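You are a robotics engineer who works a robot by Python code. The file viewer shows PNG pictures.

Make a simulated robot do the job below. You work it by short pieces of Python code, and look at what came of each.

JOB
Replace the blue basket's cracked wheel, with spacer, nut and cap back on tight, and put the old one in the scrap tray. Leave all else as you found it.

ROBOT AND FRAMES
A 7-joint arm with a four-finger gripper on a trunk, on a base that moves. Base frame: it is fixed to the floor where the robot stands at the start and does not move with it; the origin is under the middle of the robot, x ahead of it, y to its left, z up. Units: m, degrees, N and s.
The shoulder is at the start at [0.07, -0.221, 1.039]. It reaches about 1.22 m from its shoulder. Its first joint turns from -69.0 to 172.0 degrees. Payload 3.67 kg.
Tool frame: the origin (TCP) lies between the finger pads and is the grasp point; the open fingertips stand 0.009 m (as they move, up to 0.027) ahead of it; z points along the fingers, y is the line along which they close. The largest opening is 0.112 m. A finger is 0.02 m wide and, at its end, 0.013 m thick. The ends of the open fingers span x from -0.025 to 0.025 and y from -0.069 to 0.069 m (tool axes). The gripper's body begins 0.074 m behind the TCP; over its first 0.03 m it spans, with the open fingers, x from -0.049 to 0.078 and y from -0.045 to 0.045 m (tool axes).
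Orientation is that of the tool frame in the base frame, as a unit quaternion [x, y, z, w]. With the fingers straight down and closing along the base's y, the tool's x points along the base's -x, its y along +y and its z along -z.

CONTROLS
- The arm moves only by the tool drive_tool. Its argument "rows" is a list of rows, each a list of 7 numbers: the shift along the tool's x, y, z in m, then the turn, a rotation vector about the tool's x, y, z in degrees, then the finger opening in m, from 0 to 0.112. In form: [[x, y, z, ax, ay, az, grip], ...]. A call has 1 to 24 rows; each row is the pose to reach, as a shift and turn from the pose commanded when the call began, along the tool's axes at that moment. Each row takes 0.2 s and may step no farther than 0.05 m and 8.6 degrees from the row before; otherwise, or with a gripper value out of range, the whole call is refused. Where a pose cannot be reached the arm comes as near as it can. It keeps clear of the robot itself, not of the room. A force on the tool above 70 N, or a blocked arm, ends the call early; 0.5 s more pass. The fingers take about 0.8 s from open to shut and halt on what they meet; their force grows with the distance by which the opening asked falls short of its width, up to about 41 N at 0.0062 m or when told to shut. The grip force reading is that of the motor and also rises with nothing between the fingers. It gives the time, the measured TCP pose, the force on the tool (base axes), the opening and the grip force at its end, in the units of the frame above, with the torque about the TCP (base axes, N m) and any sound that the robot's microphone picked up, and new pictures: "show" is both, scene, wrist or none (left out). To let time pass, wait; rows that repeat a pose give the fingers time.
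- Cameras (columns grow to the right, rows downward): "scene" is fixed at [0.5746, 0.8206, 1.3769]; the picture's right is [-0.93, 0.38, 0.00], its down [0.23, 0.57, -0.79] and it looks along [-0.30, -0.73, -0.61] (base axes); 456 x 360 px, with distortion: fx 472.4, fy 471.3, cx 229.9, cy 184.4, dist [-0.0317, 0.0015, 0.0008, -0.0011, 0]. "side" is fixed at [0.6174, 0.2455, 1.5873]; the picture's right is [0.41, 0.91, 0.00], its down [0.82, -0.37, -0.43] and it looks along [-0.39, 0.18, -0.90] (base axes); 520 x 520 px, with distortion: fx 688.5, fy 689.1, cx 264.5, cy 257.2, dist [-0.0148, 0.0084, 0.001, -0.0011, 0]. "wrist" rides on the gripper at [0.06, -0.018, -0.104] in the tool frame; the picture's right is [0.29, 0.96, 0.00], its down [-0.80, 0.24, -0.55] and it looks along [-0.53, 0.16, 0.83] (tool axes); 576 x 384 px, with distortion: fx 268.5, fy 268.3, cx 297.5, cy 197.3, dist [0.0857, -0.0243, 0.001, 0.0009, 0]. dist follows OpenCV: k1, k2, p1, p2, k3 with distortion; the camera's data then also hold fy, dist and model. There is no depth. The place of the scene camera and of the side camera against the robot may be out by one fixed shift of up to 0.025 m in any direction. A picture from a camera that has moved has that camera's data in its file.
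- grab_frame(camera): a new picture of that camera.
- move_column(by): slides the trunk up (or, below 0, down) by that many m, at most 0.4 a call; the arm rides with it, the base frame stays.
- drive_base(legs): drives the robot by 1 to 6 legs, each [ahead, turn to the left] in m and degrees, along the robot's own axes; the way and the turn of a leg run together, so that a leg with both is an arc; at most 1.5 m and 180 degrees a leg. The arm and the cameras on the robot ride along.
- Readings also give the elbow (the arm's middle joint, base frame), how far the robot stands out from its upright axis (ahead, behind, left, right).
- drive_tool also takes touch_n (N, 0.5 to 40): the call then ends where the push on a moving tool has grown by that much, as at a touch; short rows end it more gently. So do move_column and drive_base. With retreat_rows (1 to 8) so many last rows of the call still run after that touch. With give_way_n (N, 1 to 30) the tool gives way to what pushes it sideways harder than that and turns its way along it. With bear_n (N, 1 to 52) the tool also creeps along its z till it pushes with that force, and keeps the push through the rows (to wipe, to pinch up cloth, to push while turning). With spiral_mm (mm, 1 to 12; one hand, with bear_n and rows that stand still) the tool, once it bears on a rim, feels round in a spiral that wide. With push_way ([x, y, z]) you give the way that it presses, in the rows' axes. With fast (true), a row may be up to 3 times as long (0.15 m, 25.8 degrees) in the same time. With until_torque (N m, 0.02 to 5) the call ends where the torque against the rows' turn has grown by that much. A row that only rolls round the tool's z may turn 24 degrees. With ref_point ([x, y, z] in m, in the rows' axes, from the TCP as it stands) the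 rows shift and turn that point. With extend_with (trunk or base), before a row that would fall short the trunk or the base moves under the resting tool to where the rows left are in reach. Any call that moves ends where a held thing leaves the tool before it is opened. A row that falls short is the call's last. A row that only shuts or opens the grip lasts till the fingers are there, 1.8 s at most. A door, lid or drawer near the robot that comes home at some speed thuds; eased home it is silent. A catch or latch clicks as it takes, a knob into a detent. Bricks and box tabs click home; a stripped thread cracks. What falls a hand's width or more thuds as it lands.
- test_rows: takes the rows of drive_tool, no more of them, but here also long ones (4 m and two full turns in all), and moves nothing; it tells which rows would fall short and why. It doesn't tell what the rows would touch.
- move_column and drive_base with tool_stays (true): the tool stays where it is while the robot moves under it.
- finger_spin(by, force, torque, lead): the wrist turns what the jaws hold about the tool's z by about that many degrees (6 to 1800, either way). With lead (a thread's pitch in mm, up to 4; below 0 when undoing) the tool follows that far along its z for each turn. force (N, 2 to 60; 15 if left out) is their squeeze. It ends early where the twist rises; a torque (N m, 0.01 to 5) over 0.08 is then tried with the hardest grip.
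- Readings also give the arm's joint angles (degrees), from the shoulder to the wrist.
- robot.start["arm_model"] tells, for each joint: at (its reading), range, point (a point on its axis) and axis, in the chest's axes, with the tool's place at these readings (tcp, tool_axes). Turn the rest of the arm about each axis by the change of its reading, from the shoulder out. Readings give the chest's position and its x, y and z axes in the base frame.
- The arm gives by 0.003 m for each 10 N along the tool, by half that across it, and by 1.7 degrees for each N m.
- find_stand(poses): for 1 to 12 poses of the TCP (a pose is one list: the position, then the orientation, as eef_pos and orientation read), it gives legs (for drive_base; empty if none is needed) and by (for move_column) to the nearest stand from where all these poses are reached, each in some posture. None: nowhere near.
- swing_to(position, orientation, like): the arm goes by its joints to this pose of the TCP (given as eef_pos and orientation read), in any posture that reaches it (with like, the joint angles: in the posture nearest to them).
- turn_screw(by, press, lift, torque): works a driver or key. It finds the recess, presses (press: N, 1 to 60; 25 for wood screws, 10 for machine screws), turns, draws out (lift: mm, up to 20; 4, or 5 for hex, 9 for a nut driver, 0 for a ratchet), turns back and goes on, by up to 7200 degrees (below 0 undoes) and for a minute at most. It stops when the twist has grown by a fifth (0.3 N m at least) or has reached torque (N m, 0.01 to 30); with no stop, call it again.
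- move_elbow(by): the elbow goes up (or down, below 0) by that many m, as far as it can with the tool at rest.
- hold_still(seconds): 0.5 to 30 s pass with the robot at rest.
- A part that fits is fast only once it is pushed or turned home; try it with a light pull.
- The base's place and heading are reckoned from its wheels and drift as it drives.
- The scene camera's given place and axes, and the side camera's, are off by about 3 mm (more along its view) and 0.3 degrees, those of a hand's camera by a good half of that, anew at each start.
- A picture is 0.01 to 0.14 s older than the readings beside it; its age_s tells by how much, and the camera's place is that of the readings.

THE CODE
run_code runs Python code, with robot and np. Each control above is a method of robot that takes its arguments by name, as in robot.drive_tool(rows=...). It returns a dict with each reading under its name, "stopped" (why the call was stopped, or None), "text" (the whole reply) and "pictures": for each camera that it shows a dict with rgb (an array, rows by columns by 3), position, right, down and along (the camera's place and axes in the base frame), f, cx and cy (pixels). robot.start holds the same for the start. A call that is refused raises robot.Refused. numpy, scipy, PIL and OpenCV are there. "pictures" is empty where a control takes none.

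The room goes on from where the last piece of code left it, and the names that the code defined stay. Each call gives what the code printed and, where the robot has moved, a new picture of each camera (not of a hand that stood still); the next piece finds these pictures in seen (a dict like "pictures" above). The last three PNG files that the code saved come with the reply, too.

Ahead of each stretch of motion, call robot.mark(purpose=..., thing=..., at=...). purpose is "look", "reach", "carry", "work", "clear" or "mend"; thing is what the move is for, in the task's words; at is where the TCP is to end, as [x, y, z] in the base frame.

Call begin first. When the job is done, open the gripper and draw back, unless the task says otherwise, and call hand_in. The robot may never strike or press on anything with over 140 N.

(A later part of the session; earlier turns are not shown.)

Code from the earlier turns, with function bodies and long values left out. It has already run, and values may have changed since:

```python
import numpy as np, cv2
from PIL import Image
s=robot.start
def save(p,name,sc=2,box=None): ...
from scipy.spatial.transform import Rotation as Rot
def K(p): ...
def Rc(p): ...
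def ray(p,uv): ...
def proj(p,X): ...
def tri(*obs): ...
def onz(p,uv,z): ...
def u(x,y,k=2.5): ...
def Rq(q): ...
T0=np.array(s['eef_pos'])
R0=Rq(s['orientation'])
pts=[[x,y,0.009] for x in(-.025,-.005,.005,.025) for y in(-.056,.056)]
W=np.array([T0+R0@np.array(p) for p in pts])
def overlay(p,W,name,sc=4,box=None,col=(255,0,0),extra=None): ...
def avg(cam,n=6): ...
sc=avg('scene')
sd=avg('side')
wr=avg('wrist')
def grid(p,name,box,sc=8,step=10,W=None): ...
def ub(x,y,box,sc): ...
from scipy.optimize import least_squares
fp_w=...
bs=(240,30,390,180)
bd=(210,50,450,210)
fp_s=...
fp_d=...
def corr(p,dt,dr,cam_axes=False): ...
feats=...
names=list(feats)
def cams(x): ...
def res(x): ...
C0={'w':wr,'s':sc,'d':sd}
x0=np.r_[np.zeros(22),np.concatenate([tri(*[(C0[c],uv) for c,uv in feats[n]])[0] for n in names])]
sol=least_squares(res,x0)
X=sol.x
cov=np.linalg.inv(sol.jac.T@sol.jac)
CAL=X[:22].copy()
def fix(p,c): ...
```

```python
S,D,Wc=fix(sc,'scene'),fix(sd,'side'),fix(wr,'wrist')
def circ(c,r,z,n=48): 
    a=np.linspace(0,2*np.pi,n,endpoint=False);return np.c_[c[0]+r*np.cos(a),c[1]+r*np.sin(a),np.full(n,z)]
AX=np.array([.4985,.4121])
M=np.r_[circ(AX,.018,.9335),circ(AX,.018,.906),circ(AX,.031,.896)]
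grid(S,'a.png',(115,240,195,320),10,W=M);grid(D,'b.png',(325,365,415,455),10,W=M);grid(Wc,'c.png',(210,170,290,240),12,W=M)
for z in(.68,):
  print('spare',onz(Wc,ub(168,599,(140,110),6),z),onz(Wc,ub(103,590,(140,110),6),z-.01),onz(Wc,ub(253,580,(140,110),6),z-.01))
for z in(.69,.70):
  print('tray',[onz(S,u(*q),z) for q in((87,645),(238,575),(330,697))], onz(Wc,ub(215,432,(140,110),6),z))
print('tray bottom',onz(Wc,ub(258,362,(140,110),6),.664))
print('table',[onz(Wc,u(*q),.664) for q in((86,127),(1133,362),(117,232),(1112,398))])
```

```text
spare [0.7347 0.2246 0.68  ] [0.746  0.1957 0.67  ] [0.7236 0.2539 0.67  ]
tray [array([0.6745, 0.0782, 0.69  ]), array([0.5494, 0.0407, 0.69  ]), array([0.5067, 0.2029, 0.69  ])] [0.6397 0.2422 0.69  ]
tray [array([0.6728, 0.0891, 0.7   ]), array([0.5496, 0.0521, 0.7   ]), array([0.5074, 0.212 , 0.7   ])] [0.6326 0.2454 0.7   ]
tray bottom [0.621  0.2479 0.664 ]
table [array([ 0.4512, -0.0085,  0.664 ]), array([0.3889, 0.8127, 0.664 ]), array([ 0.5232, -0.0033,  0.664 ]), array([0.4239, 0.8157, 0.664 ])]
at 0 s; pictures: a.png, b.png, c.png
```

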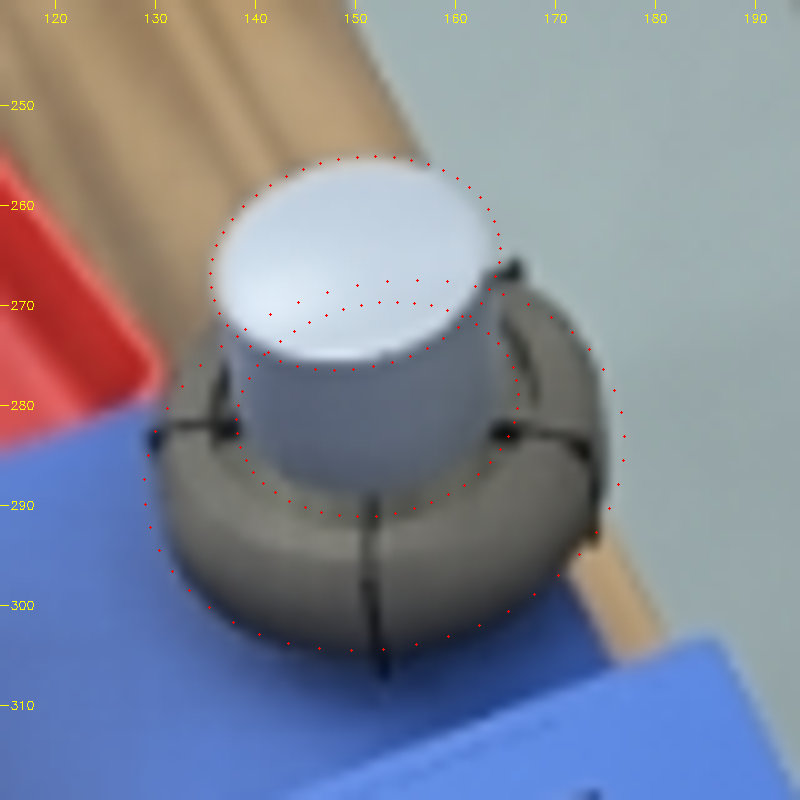

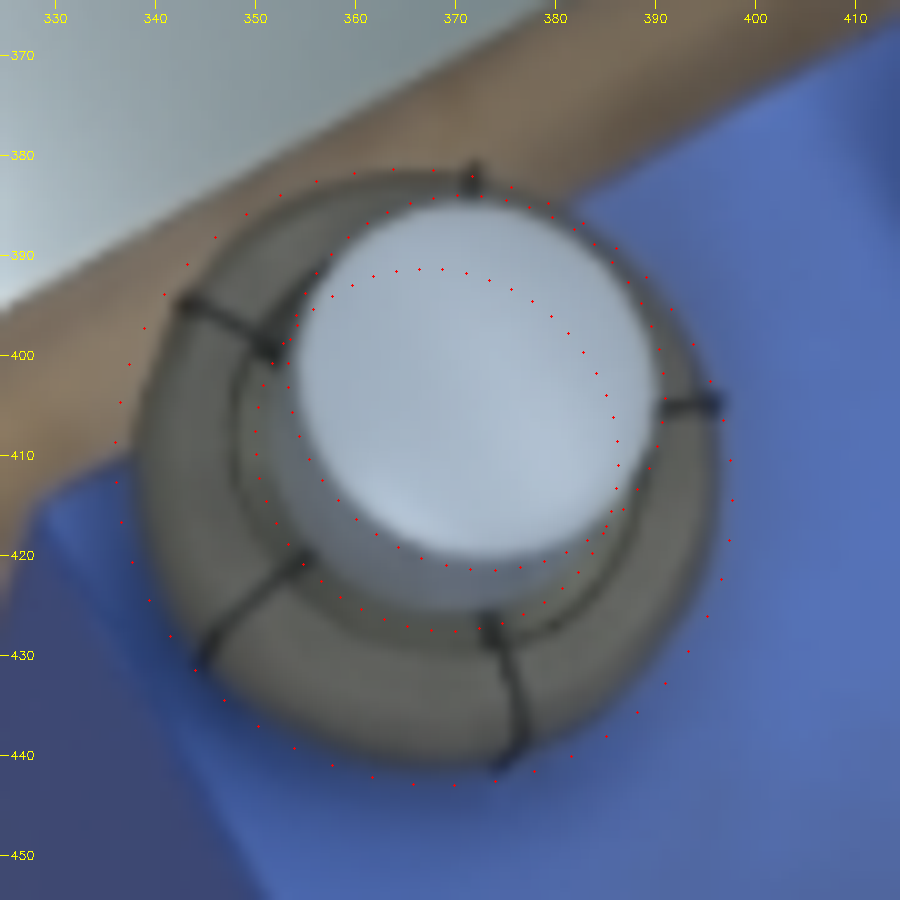

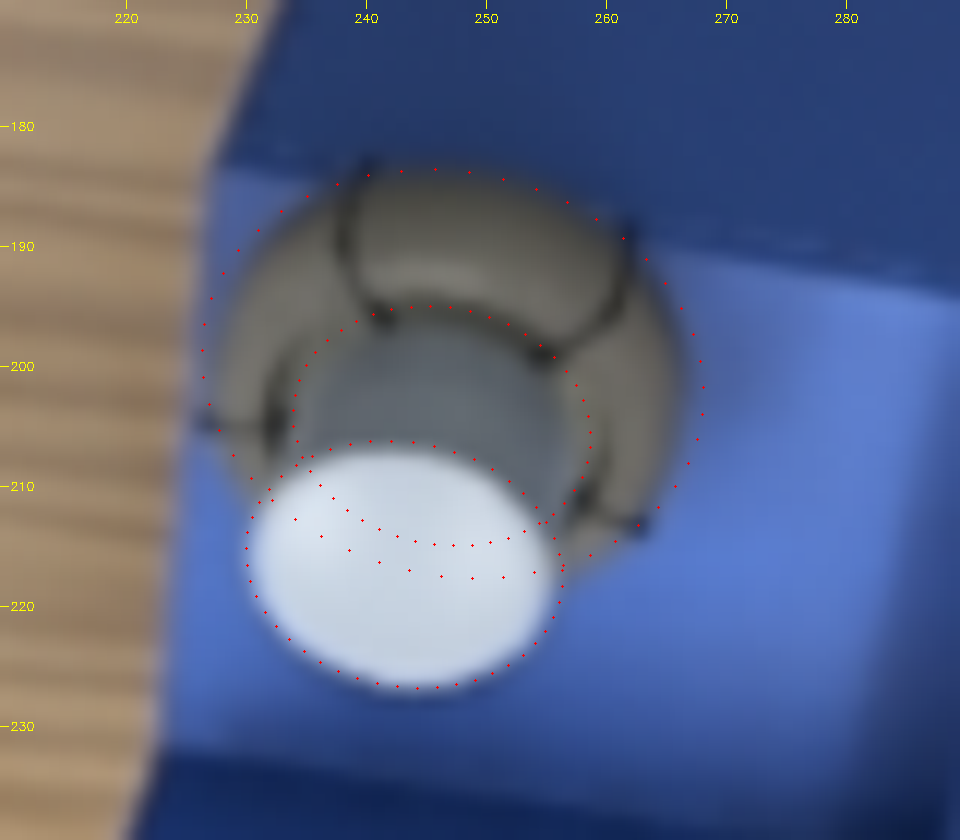

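```python
def ontool(p,uv,T,R,ax,val):
    o,d=ray(p,uv);o=R.T@(o-T);d=R.T@d;return o+d*(val-o[ax])/d[ax]
print('knuckle+',R0.T@(tri((S,ub(550,585,bs,7)),(D,ub(1066,228,bd,5)))[0]-T0))
print('knuckle-',R0.T@(tri((S,ub(110,197,bs,7)),(D,ub(250,537,bd,5)))[0]-T0))
for xx in(-.027,-.03,-.033):
  print('base+',ontool(S,ub(420,203,bs,7),T0,R0,0,xx),'base-',ontool(D,ub(520,285,bd,5),T0,R0,0,xx))
print([onz(D,q,.664) for q in((100,519),(355,519),(318,445),(320,402))])
RD=np.diag([-1.,1,-1])
def Ryaw(a): return Rot.from_euler('z',a,degrees=True).as_matrix()@RD
cur=dict(s)
def pose(): return np.array(cur['eef_pos']),Rq(cur['orientation'])
def row(P,R,g):
    T,Rn=pose();return [*map(float,Rn.T@(np.array(P)-T)),*map(float,Rot.from_matrix(Rn.T@R).as_rotvec(degrees=True)),float(g)]
print(robot.test_rows(rows=[row(p,RD,.06) for p in([.4985,.412,1.0],[.4985,.412,.91],[.4985,.412,1.0],[.5,.29,1.0],[.5,.29,.69],[.735,.225,.75],[.735,.225,.69],[.59,.14,.72])])['text'])
```

```text
knuckle+ [-0.0251  0.0689 -0.0388]
knuckle- [-0.0256 -0.0687 -0.0393]
base+ [-0.027   0.0308 -0.0768] base- [-0.027  -0.0283 -0.0783]
base+ [-0.03    0.0359 -0.0792] base- [-0.03   -0.03   -0.0828]
base+ [-0.033   0.041  -0.0816] base- [-0.033  -0.0318 -0.0872]
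[array([0.4442, 0.0966, 0.664 ]), array([0.5775, 0.3884, 0.664 ]), array([0.4763, 0.3866, 0.664 ]), array([0.4264, 0.4144, 0.664 ])]
every row is in reach
at 0 s; pictures: scene, wrist, side
```

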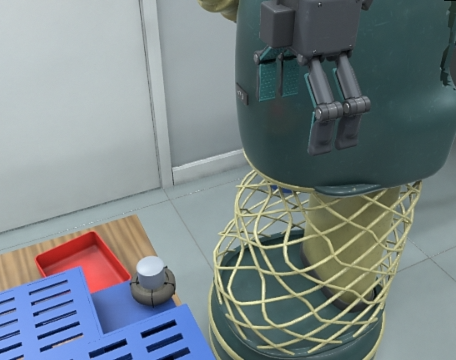

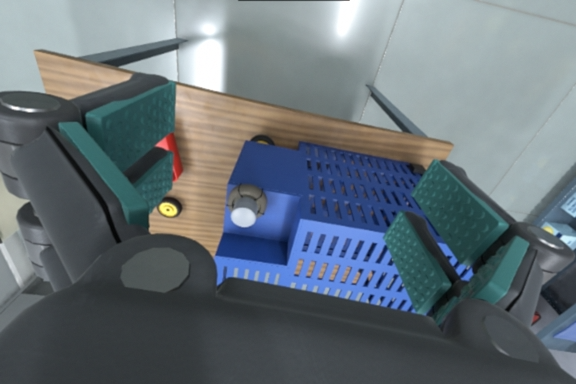

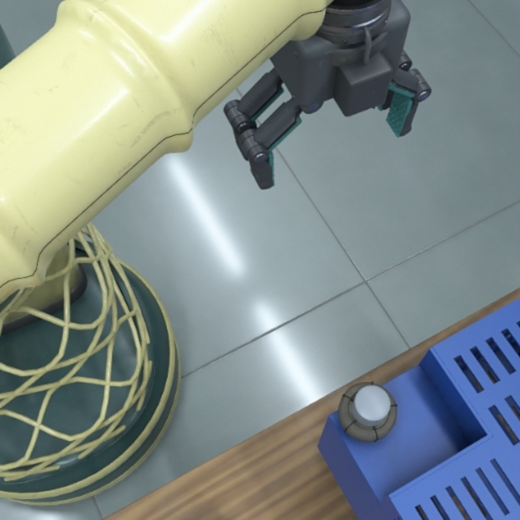

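```python
from scipy.spatial.transform import Slerp
def tipz(w): return .027-(.055-np.sqrt(.055**2-(w/2-.015)**2))
G=[.112]
def upd(r,quiet=False):
    for k in r:
        if k!='pictures': cur[k]=r[k]
    if not quiet: print(r['text'].split('joint angles')[0].strip().replace('\n',' | '),'| J',r.get('joint angles'),'| stopped:',r['stopped'], '| extra:',{k:v for k,v in r.items() if k not in s})
    return r
def smooth_path(pts,blend=.04):
    pts=[np.array(p,float) for p in pts];out=[pts[0]]
    for i in range(1,len(pts)-1):
        a,b,c=pts[i-1],pts[i],pts[i+1];la,lc=np.linalg.norm(a-b),np.linalg.norm(c-b)
        bl=blend[i-1] if np.ndim(blend) else blend
        p=b+(a-b)/la*min(bl,la*(.5 if i>1 else .95));q=b+(c-b)/lc*min(bl,lc*(.5 if i<len(pts)-2 else .95))
        for t in np.linspace(0,1,15): out.append((1-t)**2*p+2*t*(1-t)*b+t*t*q)
    out.append(pts[-1]);out=np.array(out);L=np.r_[0,np.cumsum(np.linalg.norm(np.diff(out,axis=0),axis=1))];return out,L
def plan(way,R=None,g=None,step=.04,blend=.04,gspan=(0,1),rspan=(0,1),nmin=2,ease=True):
    T,Rn=pose();R=Rn if R is None else R;g0=G[0];g=g0 if g is None else g
    if np.ndim(way)==1: way=[way]
    out,L=smooth_path([T]+list(way),blend);ang=np.degrees(Rot.from_matrix(Rn.T@R).magnitude())
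    sl=Slerp([0,1],Rot.from_matrix([Rn,R]))
    for n in range(nmin,25):
        t=(np.arange(n)+.5);v=np.minimum(1,np.minimum(t,n-t)/2.5) if ease else np.ones(n);f=np.cumsum(v)/v.sum();df=np.diff(np.r_[0,f]).max()
        if df*L[-1]<=step and df*ang/(rspan[1]-rspan[0])<=8: break
    rows=[]
    for fi in f:
        P=[np.interp(fi*L[-1],L,out[:,k]) for k in range(3)]
        cl=lambda sp:float(np.clip((fi-sp[0])/(sp[1]-sp[0]),0,1))
        rows.append(row(P,sl(cl(rspan)).as_matrix(),g0+(g-g0)*cl(gspan)))
    return rows
def go(way,R=None,g=None,step=.04,blend=.04,gspan=(0,1),rspan=(0,1),nmin=2,ease=True,**kw):
    rows=plan(way,R,g,step,blend,gspan,rspan,nmin,ease);r=robot.drive_tool(rows=rows,**kw);G[0]=rows[-1][6];return upd(r)
def grip(g):
    r=robot.drive_tool(rows=[[0,0,0,0,0,0,g]]);G[0]=g;return upd(r)
def look(n=5):
    global S,D,Wc
    S,D,Wc=fix(avg('scene',n),'scene'),fix(avg('side',n),'side'),fix(avg('wrist',n),'wrist');return S,D,Wc
V0=(S,D,Wc)
robot.mark(purpose='reach',thing='cap',at=[.4985,.4121,.941])
r=go([[.4985,.4121,1.06],[.4985,.4121,.99]],RD,.056,blend=.06)
print(r['text'])
V1=look()
M=np.r_[circ(AX,.017,.9335),circ(AX,.029,.896)]
overlay(Wc,M,'c.png',2.5)
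```

```text
time_s: 2.4 | eef_pos: [0.5009, 0.4123, 0.9911] | orientation: [-0.001, 1.0, 0.002, 0.001] | ft_force: [0.5, 0.6, -0.5] | ft_torque: [0.03, 0.0, 0.03] | opening: 0.0572 | grasp_force: 0.1 | J [109.4, -13.0, 92.4, 85.7, 108.9, 89.2, -81.1] | stopped: None | extra: {"joints allow a turn about the tool's z of": [200.0, -90.0]}
time_s: 2.4
eef_pos: [0.5009, 0.4123, 0.9911]
orientation: [-0.001, 1.0, 0.002, 0.001]
ft_force: [0.5, 0.6, -0.5]
ft_torque: [0.03, 0.0, 0.03]
opening: 0.0572
grasp_force: 0.1
joint angles: [109.4, -13.0, 92.4, 85.7, 108.9, 89.2, -81.1]
elbow: [0.538, -0.0686, 1.2068]
joints allow a turn about the tool's z of: [200.0, -90.0]
trunk travel left (down, up): [-0.487, 0.353]
robot x, y, heading: [-0.0023, 0.0011, -0.1]
stands out: [0.624, 0.28, 0.461, 0.302]
chest position: [-0.0002, 0.0006, 1.0387]
chest axes: [[1.0, -0.0001, -0.0001], [0.0001, 1.0, 0.0], [0.0001, 0.0, 1.0]]
at 2 s; pictures: scene, wrist, side, c.png
```

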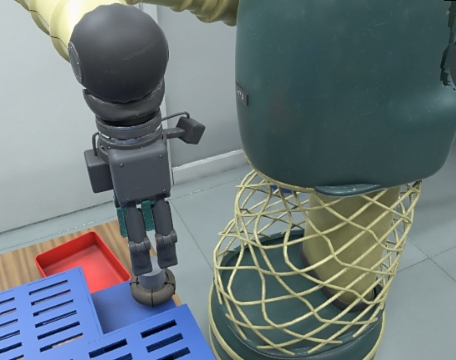

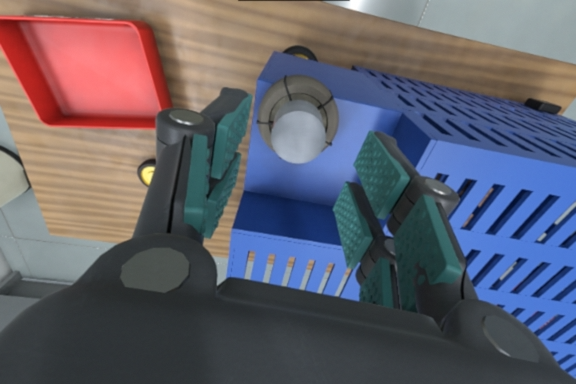

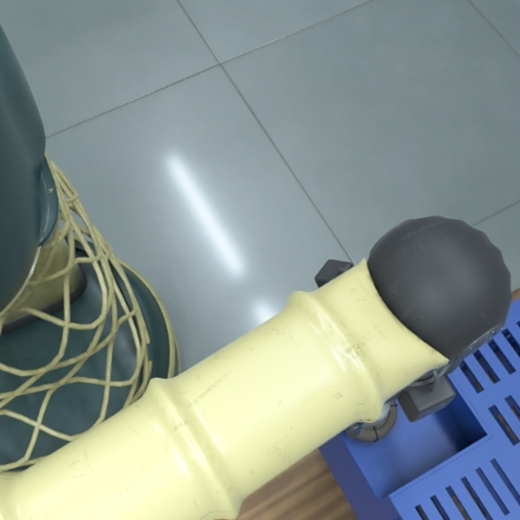

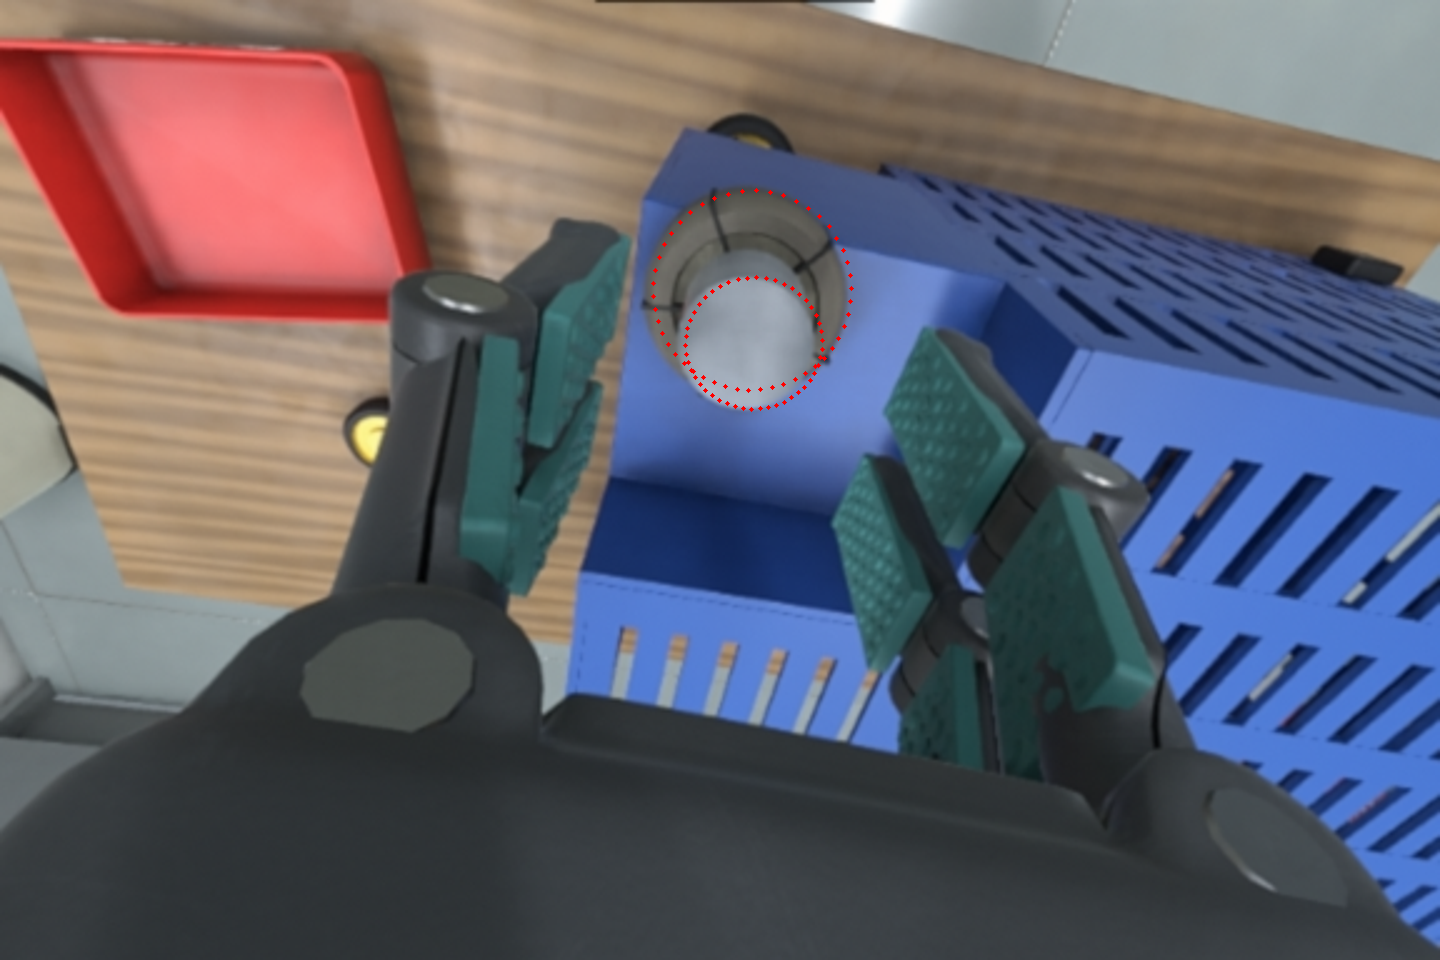

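```python
T1,R1=pose()
Wf=np.array([T1+R1@np.array([x,y,tipz(.0572)]) for x in(-.025,-.005,.005,.025) for y in(-.0286,.0286)])
grid(Wc,'a.png',(220,40,400,240),6,W=np.r_[Wf,X[22:].reshape(-1,3)])
grid(Wc,'b.png',(330,90,470,230),7,W=np.r_[Wf,X[22:].reshape(-1,3)])
grid(Wc,'c.png',(0,0,230,260),4.5,20)
print(Wc['position'],V0[2]['position'])
```

```text
[0.439  0.3913 1.0935] [0.257  0.4175 1.2284]
at 2 s; pictures: a.png, b.png, c.png
```

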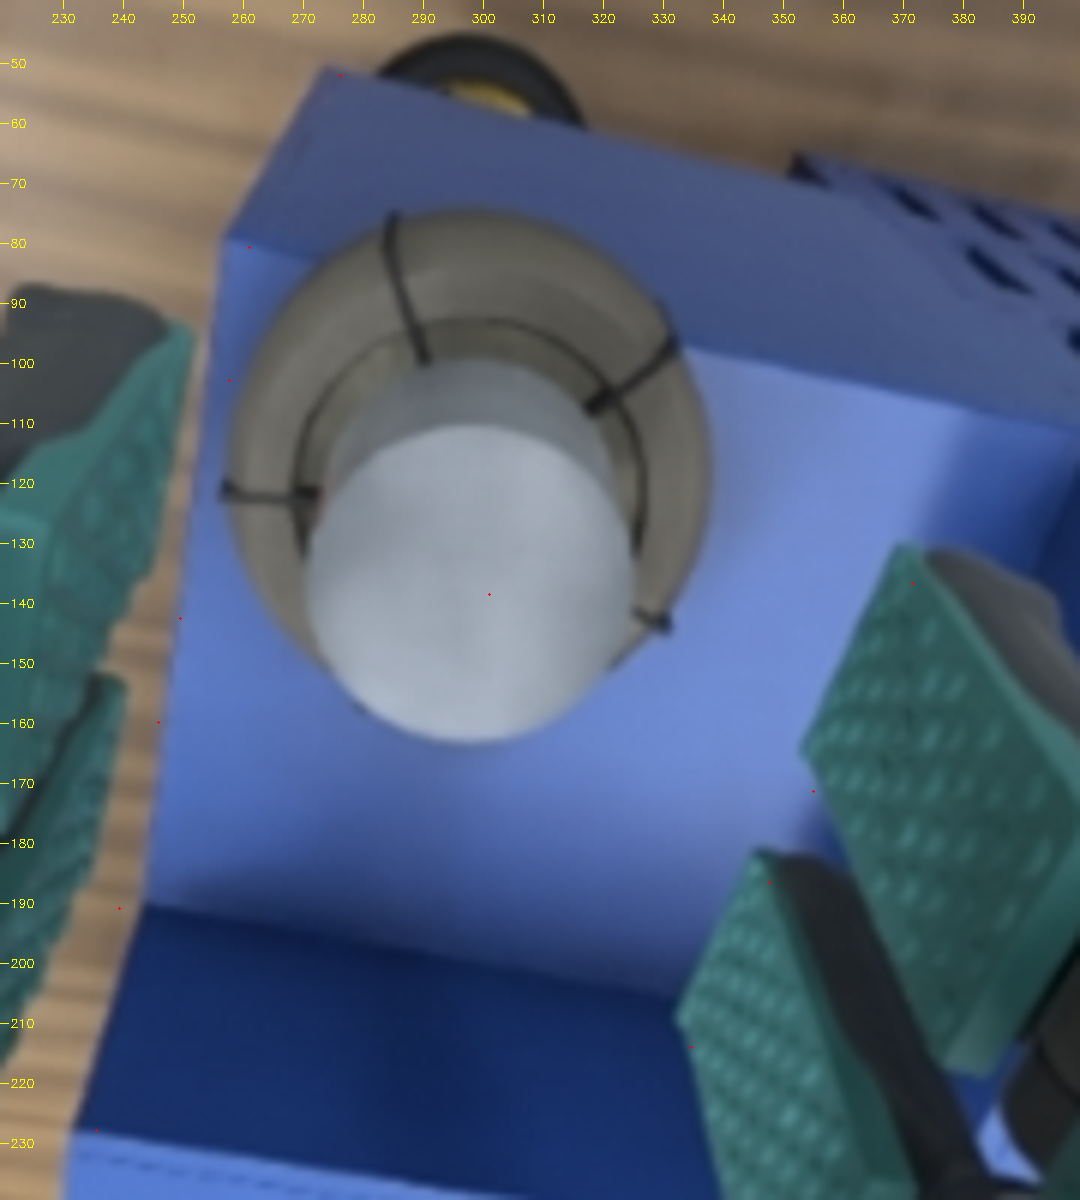

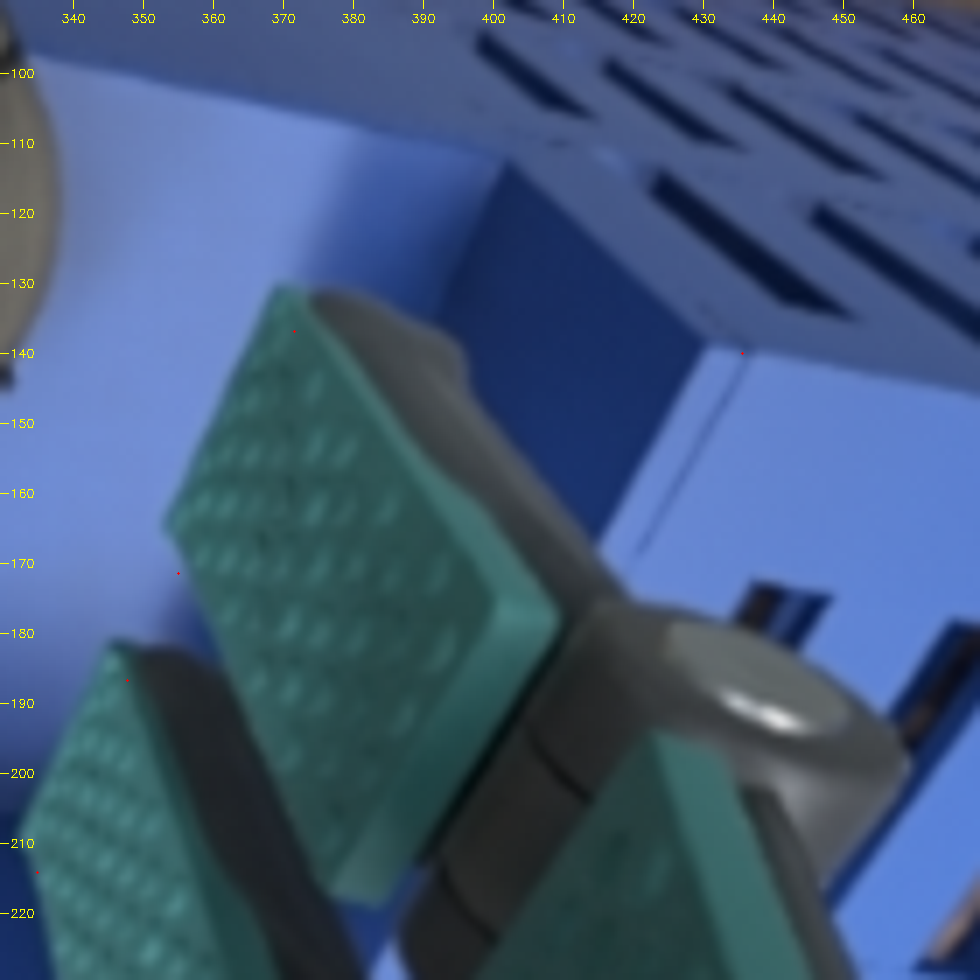

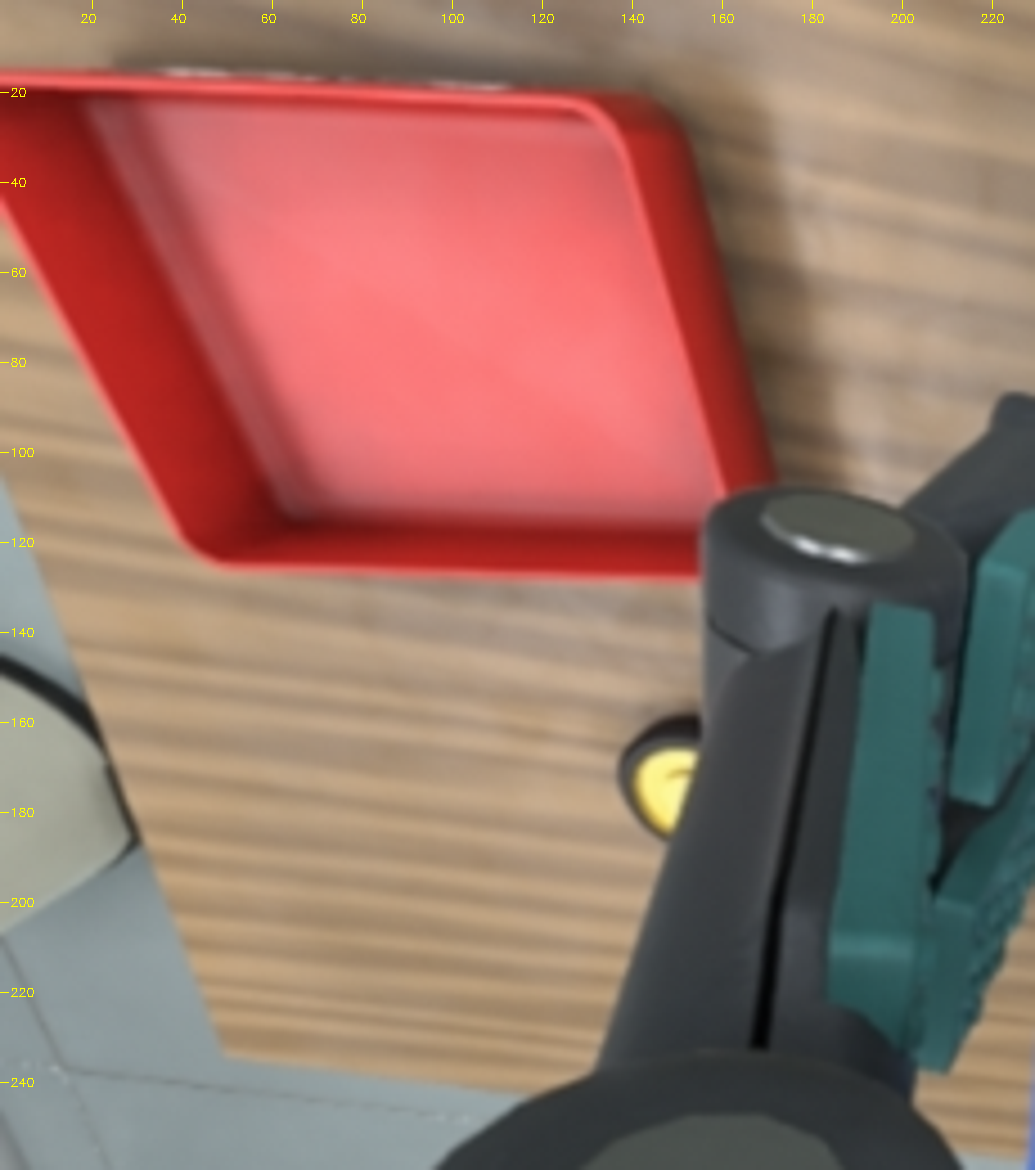

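```python
am=s['arm_model'];Rch=np.array(s['chest axes']).T
R0p=Rot.from_matrix(Rch@np.array(am['tool_axes']).T).as_matrix()
print(Rot.from_matrix(R0p).as_quat(), s['orientation'])
w0=s['pictures']['wrist']
print(R0.T@(w0['position']-T0), R0.T@Rc(w0))
print(R0p.T@(w0['position']-T0), R0p.T@Rc(w0))
print(wr['position'],Rc(wr)-Rc(w0))
for i in range(3):
    g=robot.grab_frame(camera='wrist');print({k:v for k,v in g.items() if k!='pictures'},g['pictures']['wrist']['position'],g['pictures']['wrist']['right'],g['pictures']['wrist']['along'])
```

```text
[0.0005 1.     0.0007 0.0003] [0.001, 1.0, 0.001, -0.001]
[ 0.059  -0.0163 -0.1037] [[ 0.2893 -0.795  -0.533 ]
 [ 0.9572  0.241   0.1603]
 [ 0.001  -0.5567  0.8308]]
[ 0.0587 -0.0163 -0.1039] [[ 0.2884 -0.7966 -0.5311]
 [ 0.9575  0.2399  0.1603]
 [-0.0003 -0.5549  0.832 ]]
[0.2573 0.4191 1.2295] [[0. 0. 0.]
 [0. 0. 0.]
 [0. 0. 0.]]
{'stopped': None, 'text': 'taken', 'taken': ''} [0.4393 0.3929 1.0946] [-0.2891  0.9573  0.0023] [ 0.5311  0.1623 -0.8316]
{'stopped': None, 'text': 'taken', 'taken': ''} [0.4393 0.3929 1.0946] [-0.2891  0.9573  0.0023] [ 0.5311  0.1623 -0.8316]
{'stopped': None, 'text': 'taken', 'taken': ''} [0.4393 0.3929 1.0946] [-0.2891  0.9573  0.0023] [ 0.5311  0.1623 -0.8316]
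at 2 s; pictures: none, as the robot has not moved
```

```python
t=robot.test_rows(rows=[[0,0,0.01,0,0,0,.056]]);print({k:v for k,v in t.items() if k!='pictures'})
print({k:v for k,v in seen['wrist'].items() if k!='rgb'})
def fk(J,rd=None):
    rd=cur if rd is None else rd
    Tm=np.eye(4)
    for a0,a,p,ax in zip(am['at'],J,am['point'],am['axis']):
        ax=np.array(ax)/np.linalg.norm(ax);Rj=Rot.from_rotvec(ax*np.radians(a-a0)).as_matrix();E=np.eye(4);E[:3,:3]=Rj;E[:3,3]=np.array(p)-Rj@p;Tm=Tm@E
    P=Tm[:3,:3]@am['tcp']+Tm[:3,3];R=Tm[:3,:3]@np.array(am['tool_axes']).T
    Rch=np.array(rd['chest axes']).T
    return np.array(rd['chest position'])+Rch@P,Rch@R
P,R=fk(cur['joint angles']);print(P,Rot.from_matrix(R).as_quat())
print(Rot.from_matrix(Rc(seen['wrist'])@(R0p.T@Rc(w0)).T).as_quat())
```

```text
{'stopped': None, 'text': 'every row is in reach', 'every row is in reach': ''}
{'position': array([0.4393, 0.3929, 1.0946]), 'right': array([-0.2891,  0.9573,  0.0023]), 'down': array([0.7965, 0.2392, 0.5554]), 'along': array([ 0.5311,  0.1623, -0.8316]), 'f': 268.5, 'cx': 297.5, 'cy': 197.3, 'fy': 268.3, 'dist': array([ 0.0857, -0.0243,  0.001 ,  0.0009,  0.    ]), 'model': 'radial', 'age_s': 0.02}
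[0.4987 0.4119 0.9911] [-0.0008  1.      0.0017  0.0005]
[-0.0003  1.      0.001   0.    ]
at 2 s; pictures: scene, wrist, side
```

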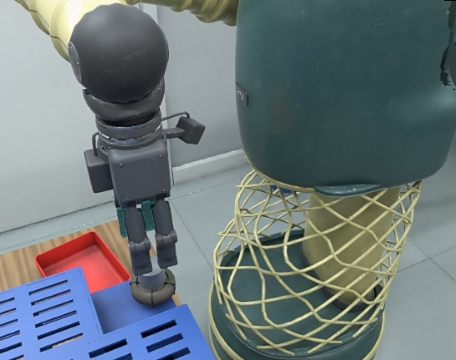

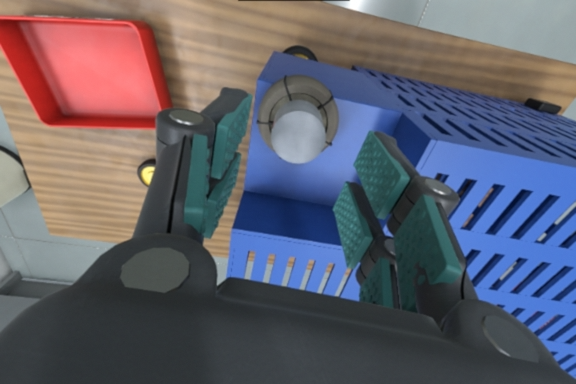

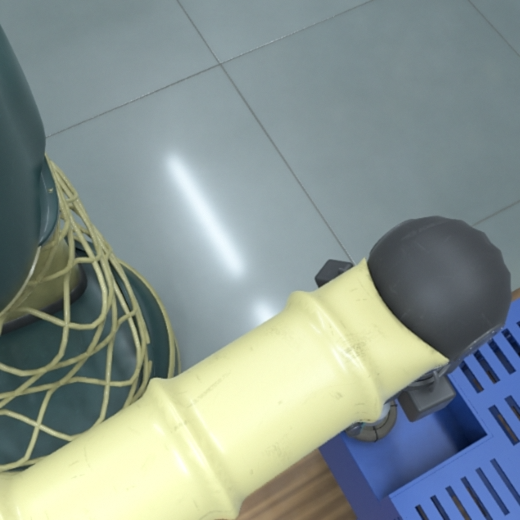

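```python
Rct0=R0p.T@Rc(w0);Rct0=Rot.from_matrix(Rct0).as_matrix();pct0=np.array([.06,-.018,-.104])
def wcam(p,T,R,x=None):
    x=CAL if x is None else x
    q=dict(p);q['position']=T+R@(pct0+x[0:3]);q['right'],q['down'],q['along']=(R@Rct0@Rot.from_rotvec(x[3:6]).as_matrix()).T;return q
ba=(220,40);bb=(330,90)
fp_w1={(.025,-1):ub(197,328,ba,6),(-.005,-1):ub(128,682,ba,6),(.025,1):ub(274,287,bb,7),(.005,1):ub(161,526,bb,7),(-.005,1):ub(110,639,bb,7),(-.025,1):ub(676,1020,ba,6)}
feats['cap'].append(('w1',ub(471,583,ba,6)));feats['cy'].append(('w1',ub(707,343,bb,7)));feats['cx'].append(('w1',ub(73,1129,ba,6)))
feats['ledge'].append(('w1',ub(224,238,ba,6)));feats['low'].append(('w1',ub(325,66,ba,6)))
feats['ly']=[('w1',ub(506,160,bb,7)),('d',u(1047,912))]
feats['lx']=[('w1',ub(145,903,ba,6)),('w',ub(499,736,(140,110),6))]
names=list(feats)
w1raw=seen['wrist']
def tools(x):
    Ta=np.array([.3165,.4362,1.1258])+x[22:25];Ra=Rot.from_rotvec(x[25:28]).as_matrix()@R0p
    Tb=np.array([.4996,.4117,.9909])+x[28:31];Rb=Rot.from_rotvec(x[31:34]).as_matrix()@Rq([-.0007,1,.0015,.0005])
    return Ta,Ra,Tb,Rb
def cams(x):
    Ta,Ra,Tb,Rb=tools(x)
    return {'w':wcam(wr,Ta,Ra,x),'w1':wcam(w1raw,Tb,Rb,x),'s':corr(sc,x[6:9]+x[9:12],x[12:15]),'d':corr(sd,x[6:9]+x[15:18],x[18:21])}
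NP=36
def res(x):
    C=cams(x);Ta,Ra,Tb,Rb=tools(x);r=[]
    for c,fp in(('w',fp_w),('s',fp_s),('d',fp_d)):
        for (a,b),uv in fp.items(): r+=list((proj(C[c],Ta+Ra@np.array([a,b,.009+x[21]]))[0]-uv)/.5)
    for (a,b),uv in fp_w1.items(): r+=list((proj(C['w1'],Tb+Rb@np.array([a,b*(.0286+x[35]),.0252+x[34]]))[0]-uv)/.5)
    for i,n in enumerate(names):
        for c,uv in feats[n]: r+=list((proj(C[c],x[NP+3*i:NP+3+3*i])[0]-uv)/.6)
    r+=list(x[0:3]/.0018)+list(x[3:6]/.003)+list(x[6:9]/.02)+list(x[9:12]/.003)+list(x[12:15]/.005)+list(x[15:18]/.003)+list(x[18:21]/.005)+[x[21]/.0004]
    r+=list(x[22:25]/.0007)+list(x[25:28]/.001)+list(x[28:31]/.0007)+list(x[31:34]/.001)+[x[34]/.001,x[35]/.0007]
    return np.array(r)
C0=cams(np.r_[CAL,np.zeros(14)])
x0=np.r_[CAL,np.zeros(14),np.concatenate([tri(*[(C0[c],uv) for c,uv in feats[n]])[0] for n in names])]
sol=least_squares(res,x0);X=sol.x
print(sol.cost,X[:NP]);print(sol.fun.round(1))
cov=np.linalg.inv(sol.jac.T@sol.jac)
for i,n in enumerate(names):print(n,X[NP+3*i:NP+3+3*i],np.sqrt(np.diag(cov))[NP+3*i:NP+3+3*i])
print(tools(X))
```

```text
14.888500466626475 [-0.0009  0.0001  0.0013 -0.0016 -0.0001  0.0011 -0.0163  0.0068 -0.0012
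 -0.0007 -0.0005 -0.0009  0.004  -0.0045 -0.0017  0.0003  0.0006  0.0009
  0.0014 -0.0004  0.0004 -0.      0.0004 -0.0004  0.0001 -0.0001 -0.0003
 -0.0003 -0.0003  0.0004 -0.0001  0.0002  0.0001 -0.     -0.0002  0.0002]
[ 0.   0.2  0.  -0.6 -0.1  0.5 -0.1  0.4 -0.   0.7 -0.5 -0.8  0.1 -0.4
 -0.7  0.1 -0.  -0.5  0.  -0.1  0.   0.2 -0.1  0.5 -0.6 -0.1 -0.  -0.8
  0.1 -0.3  0.9  0.7  0.  -0.   0.4  0.   0.9 -1.4 -0.1  1.4 -0.2  0.4
 -0.2 -0.8  0.5  0.  -0.  -0.1  0.8 -0.1 -0.6  0.3  0.9  0.4 -0.1  1.1
 -0.3  0.5 -0.9 -0.3  0.6 -0.7 -0.7  1.   0.7  0.1 -0.4  0.2 -1.1  0.5
  0.3 -0.3  0.2 -0.5 -0.2  0.4 -0.4  0.2  0.4 -0.1 -0.8 -0.5  0.2 -0.1
  0.3  0.2  0.3 -0.3 -0.4 -0.4 -0.5 -0.1  0.5 -0.5 -0.3 -0.1  0.5  0.2
 -0.5  0.1  0.7 -0.5 -0.   0.4 -0.8  0.3 -0.1 -0.2 -0.2 -0.3  0.8 -0.9
 -0.3  0.1  0.2  0.3  0.3 -0.1  0.1 -0.1  0.5 -0.6  0.1 -0.1 -0.3 -0.3
 -0.5  0.6 -0.1  0.2  0.1 -0.  -0.2  0.3]
cap [0.4994 0.4125 0.9336] [0.0008 0.0006 0.0013]
inner [0.5712 0.494  0.9372] [0.001  0.0008 0.0014]
cy [0.4766 0.4886 0.938 ] [0.0007 0.0007 0.0012]
cx [0.5807 0.3852 0.9373] [0.001  0.0007 0.0013]
ledge [0.4854 0.3779 0.8833] [0.0008 0.0007 0.0019]
low [0.4841 0.3786 0.7188] [0.0011 0.001  0.0036]
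tabc [ 0.4537 -0.0114  0.6603] [0.0019 0.0047 0.0057]
ly [0.4766 0.488  0.8856] [0.0008 0.0012 0.0026]
lx [0.5773 0.3856 0.8896] [0.0043 0.0009 0.006 ]
(array([0.3169, 0.4358, 1.1259]), array([[-1.    ,  0.0013,  0.0008],
       [ 0.0013,  1.    ,  0.0013],
       [-0.0008,  0.0013, -1.    ]]), array([0.4993, 0.4121, 0.9908]), array([[-1.    , -0.0014,  0.0009],
       [-0.0014,  1.    ,  0.0032],
       [-0.0009,  0.0032, -1.    ]]))
at 2 s; pictures: none, as the robot has not moved
```

```python
CAL=X[:22].copy();AX=np.array([.4994,.4125])
EST={'T':tools(X)[2].copy(),'R':tools(X)[3].copy()}
def pose(): return EST['T'].copy(),EST['R'].copy()
LOG=[]
def meas():
    p=robot.grab_frame(camera='wrist')['pictures']['wrist']
    Rcam=Rot.from_matrix(Rc(p)@Rct0.T);Pk,Rk=fk(cur['joint angles'])
    Rm=Rot.concatenate([Rcam,Rot.from_quat(cur['orientation']),Rot.from_matrix(Rk)]).mean().as_matrix()
    Tc=p['position']-Rm@pct0
    return np.array([cur['eef_pos'],Tc,Pk]),Rm
def fuse(last=None,w=.3):
    Ms,Rm=meas();Tm=Ms.mean(0);Tp=None
    if last is not None:
        T,R=pose();Tp=T+R@np.array(last[:3]);Rp=R@Rot.from_rotvec(last[3:6],degrees=True).as_matrix()
        EST['T']=Tp+(Tm-Tp)*w;EST['R']=Rot.from_matrix([Rp,Rm]).mean([1-w,w]).as_matrix()
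    else: EST['T'],EST['R']=Tm,Rm
    LOG.append((Tp,Ms))
    R=EST['R'];print('   pred',Tp,'meas',*Ms,'-> est',EST['T'],'tilt',np.degrees(R[:2,2]).round(2),'yaw',round(float(np.degrees(np.arctan2(-R[0,1],R[1,1]))),2))
def run(rows,**kw):
    r=robot.drive_tool(rows=rows,**kw);G[0]=rows[-1][6];upd(r)
    plain=r['stopped'] is None and not any(k in kw for k in('bear_n','give_way_n','spiral_mm'))
    fuse(rows[-1] if plain else None);return r
def go(way,R=None,g=None,step=.04,blend=.04,gspan=(0,1),rspan=(0,1),nmin=2,ease=True,then=None,**kw):
    rows=plan(way,R,g,step,blend,gspan,rspan,nmin,ease)
    if then is not None: rows.append(rows[-1][:6]+[then])
    return run(rows,**kw)
def grip(g,**kw): return run([[0,0,0,0,0,0,g]],**kw)
def look(n=5):
    global S,D,Wc
    S,D,Wc=fix(avg('scene',n),'scene'),fix(avg('side',n),'side'),wcam(avg('wrist',n),*pose());Wc['T'],Wc['R']=pose();return S,D,Wc
C=cams(X);V0=(C['s'],C['d'],C['w']);V1=look()
r=go([AX[0],AX[1],.941],RD,step=.025,then=0.0)
V2=look();overlay(Wc,None,'a.png',2.5)
T,_=pose()
robot.mark(purpose='work',thing='cap',at=[AX[0],AX[1],.953])
r=go([T[0],T[1],.953],step=.004,ease=False,touch_n=16)
V3=look();overlay(Wc,None,'b.png',2.5)
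```

```text
time_s: 3.8 | eef_pos: [0.5003, 0.4112, 0.943] | orientation: [-0.001, 1.0, -0.003, 0.0] | ft_force: [-0.4, -0.4, -0.1] | ft_torque: [-0.03, 0.04, 0.02] | opening: 0.0316 | grasp_force: 40.7 | J [106.9, -13.4, 89.4, 86.8, 106.8, 86.8, -80.4] | stopped: None | extra: {"joints allow a turn about the tool's z of": [200.0, -90.0], 'heard': 'pop'}
   pred [0.4994 0.4125 0.941 ] meas [0.5003 0.4112 0.943 ] [0.5018 0.4126 0.9425] [0.5001 0.4126 0.9425] -> est [0.4998 0.4124 0.9415] tilt [-0.01 -0.11] yaw 0.02
time_s: 5.1 | eef_pos: [0.5, 0.4121, 0.9546] | orientation: [-0.001, 1.0, -0.003, 0.0] | ft_force: [0.8, -0.2, -0.5] | ft_torque: [0.02, 0.01, 0.01] | opening: 0.0316 | grasp_force: 40.7 | J [107.5, -13.3, 90.1, 86.6, 107.3, 87.4, -80.6] | stopped: None | extra: {"joints allow a turn about the tool's z of": [200.0, -90.0]}
   pred [0.4998 0.4124 0.953 ] meas [0.5    0.4121 0.9546] [0.5009 0.412  0.9519] [0.4996 0.4124 0.9538] -> est [0.4999 0.4123 0.9531] tilt [-0.02 -0.18] yaw 0.04
at 5 s; pictures: scene, wrist, side, a.png, b.png
```

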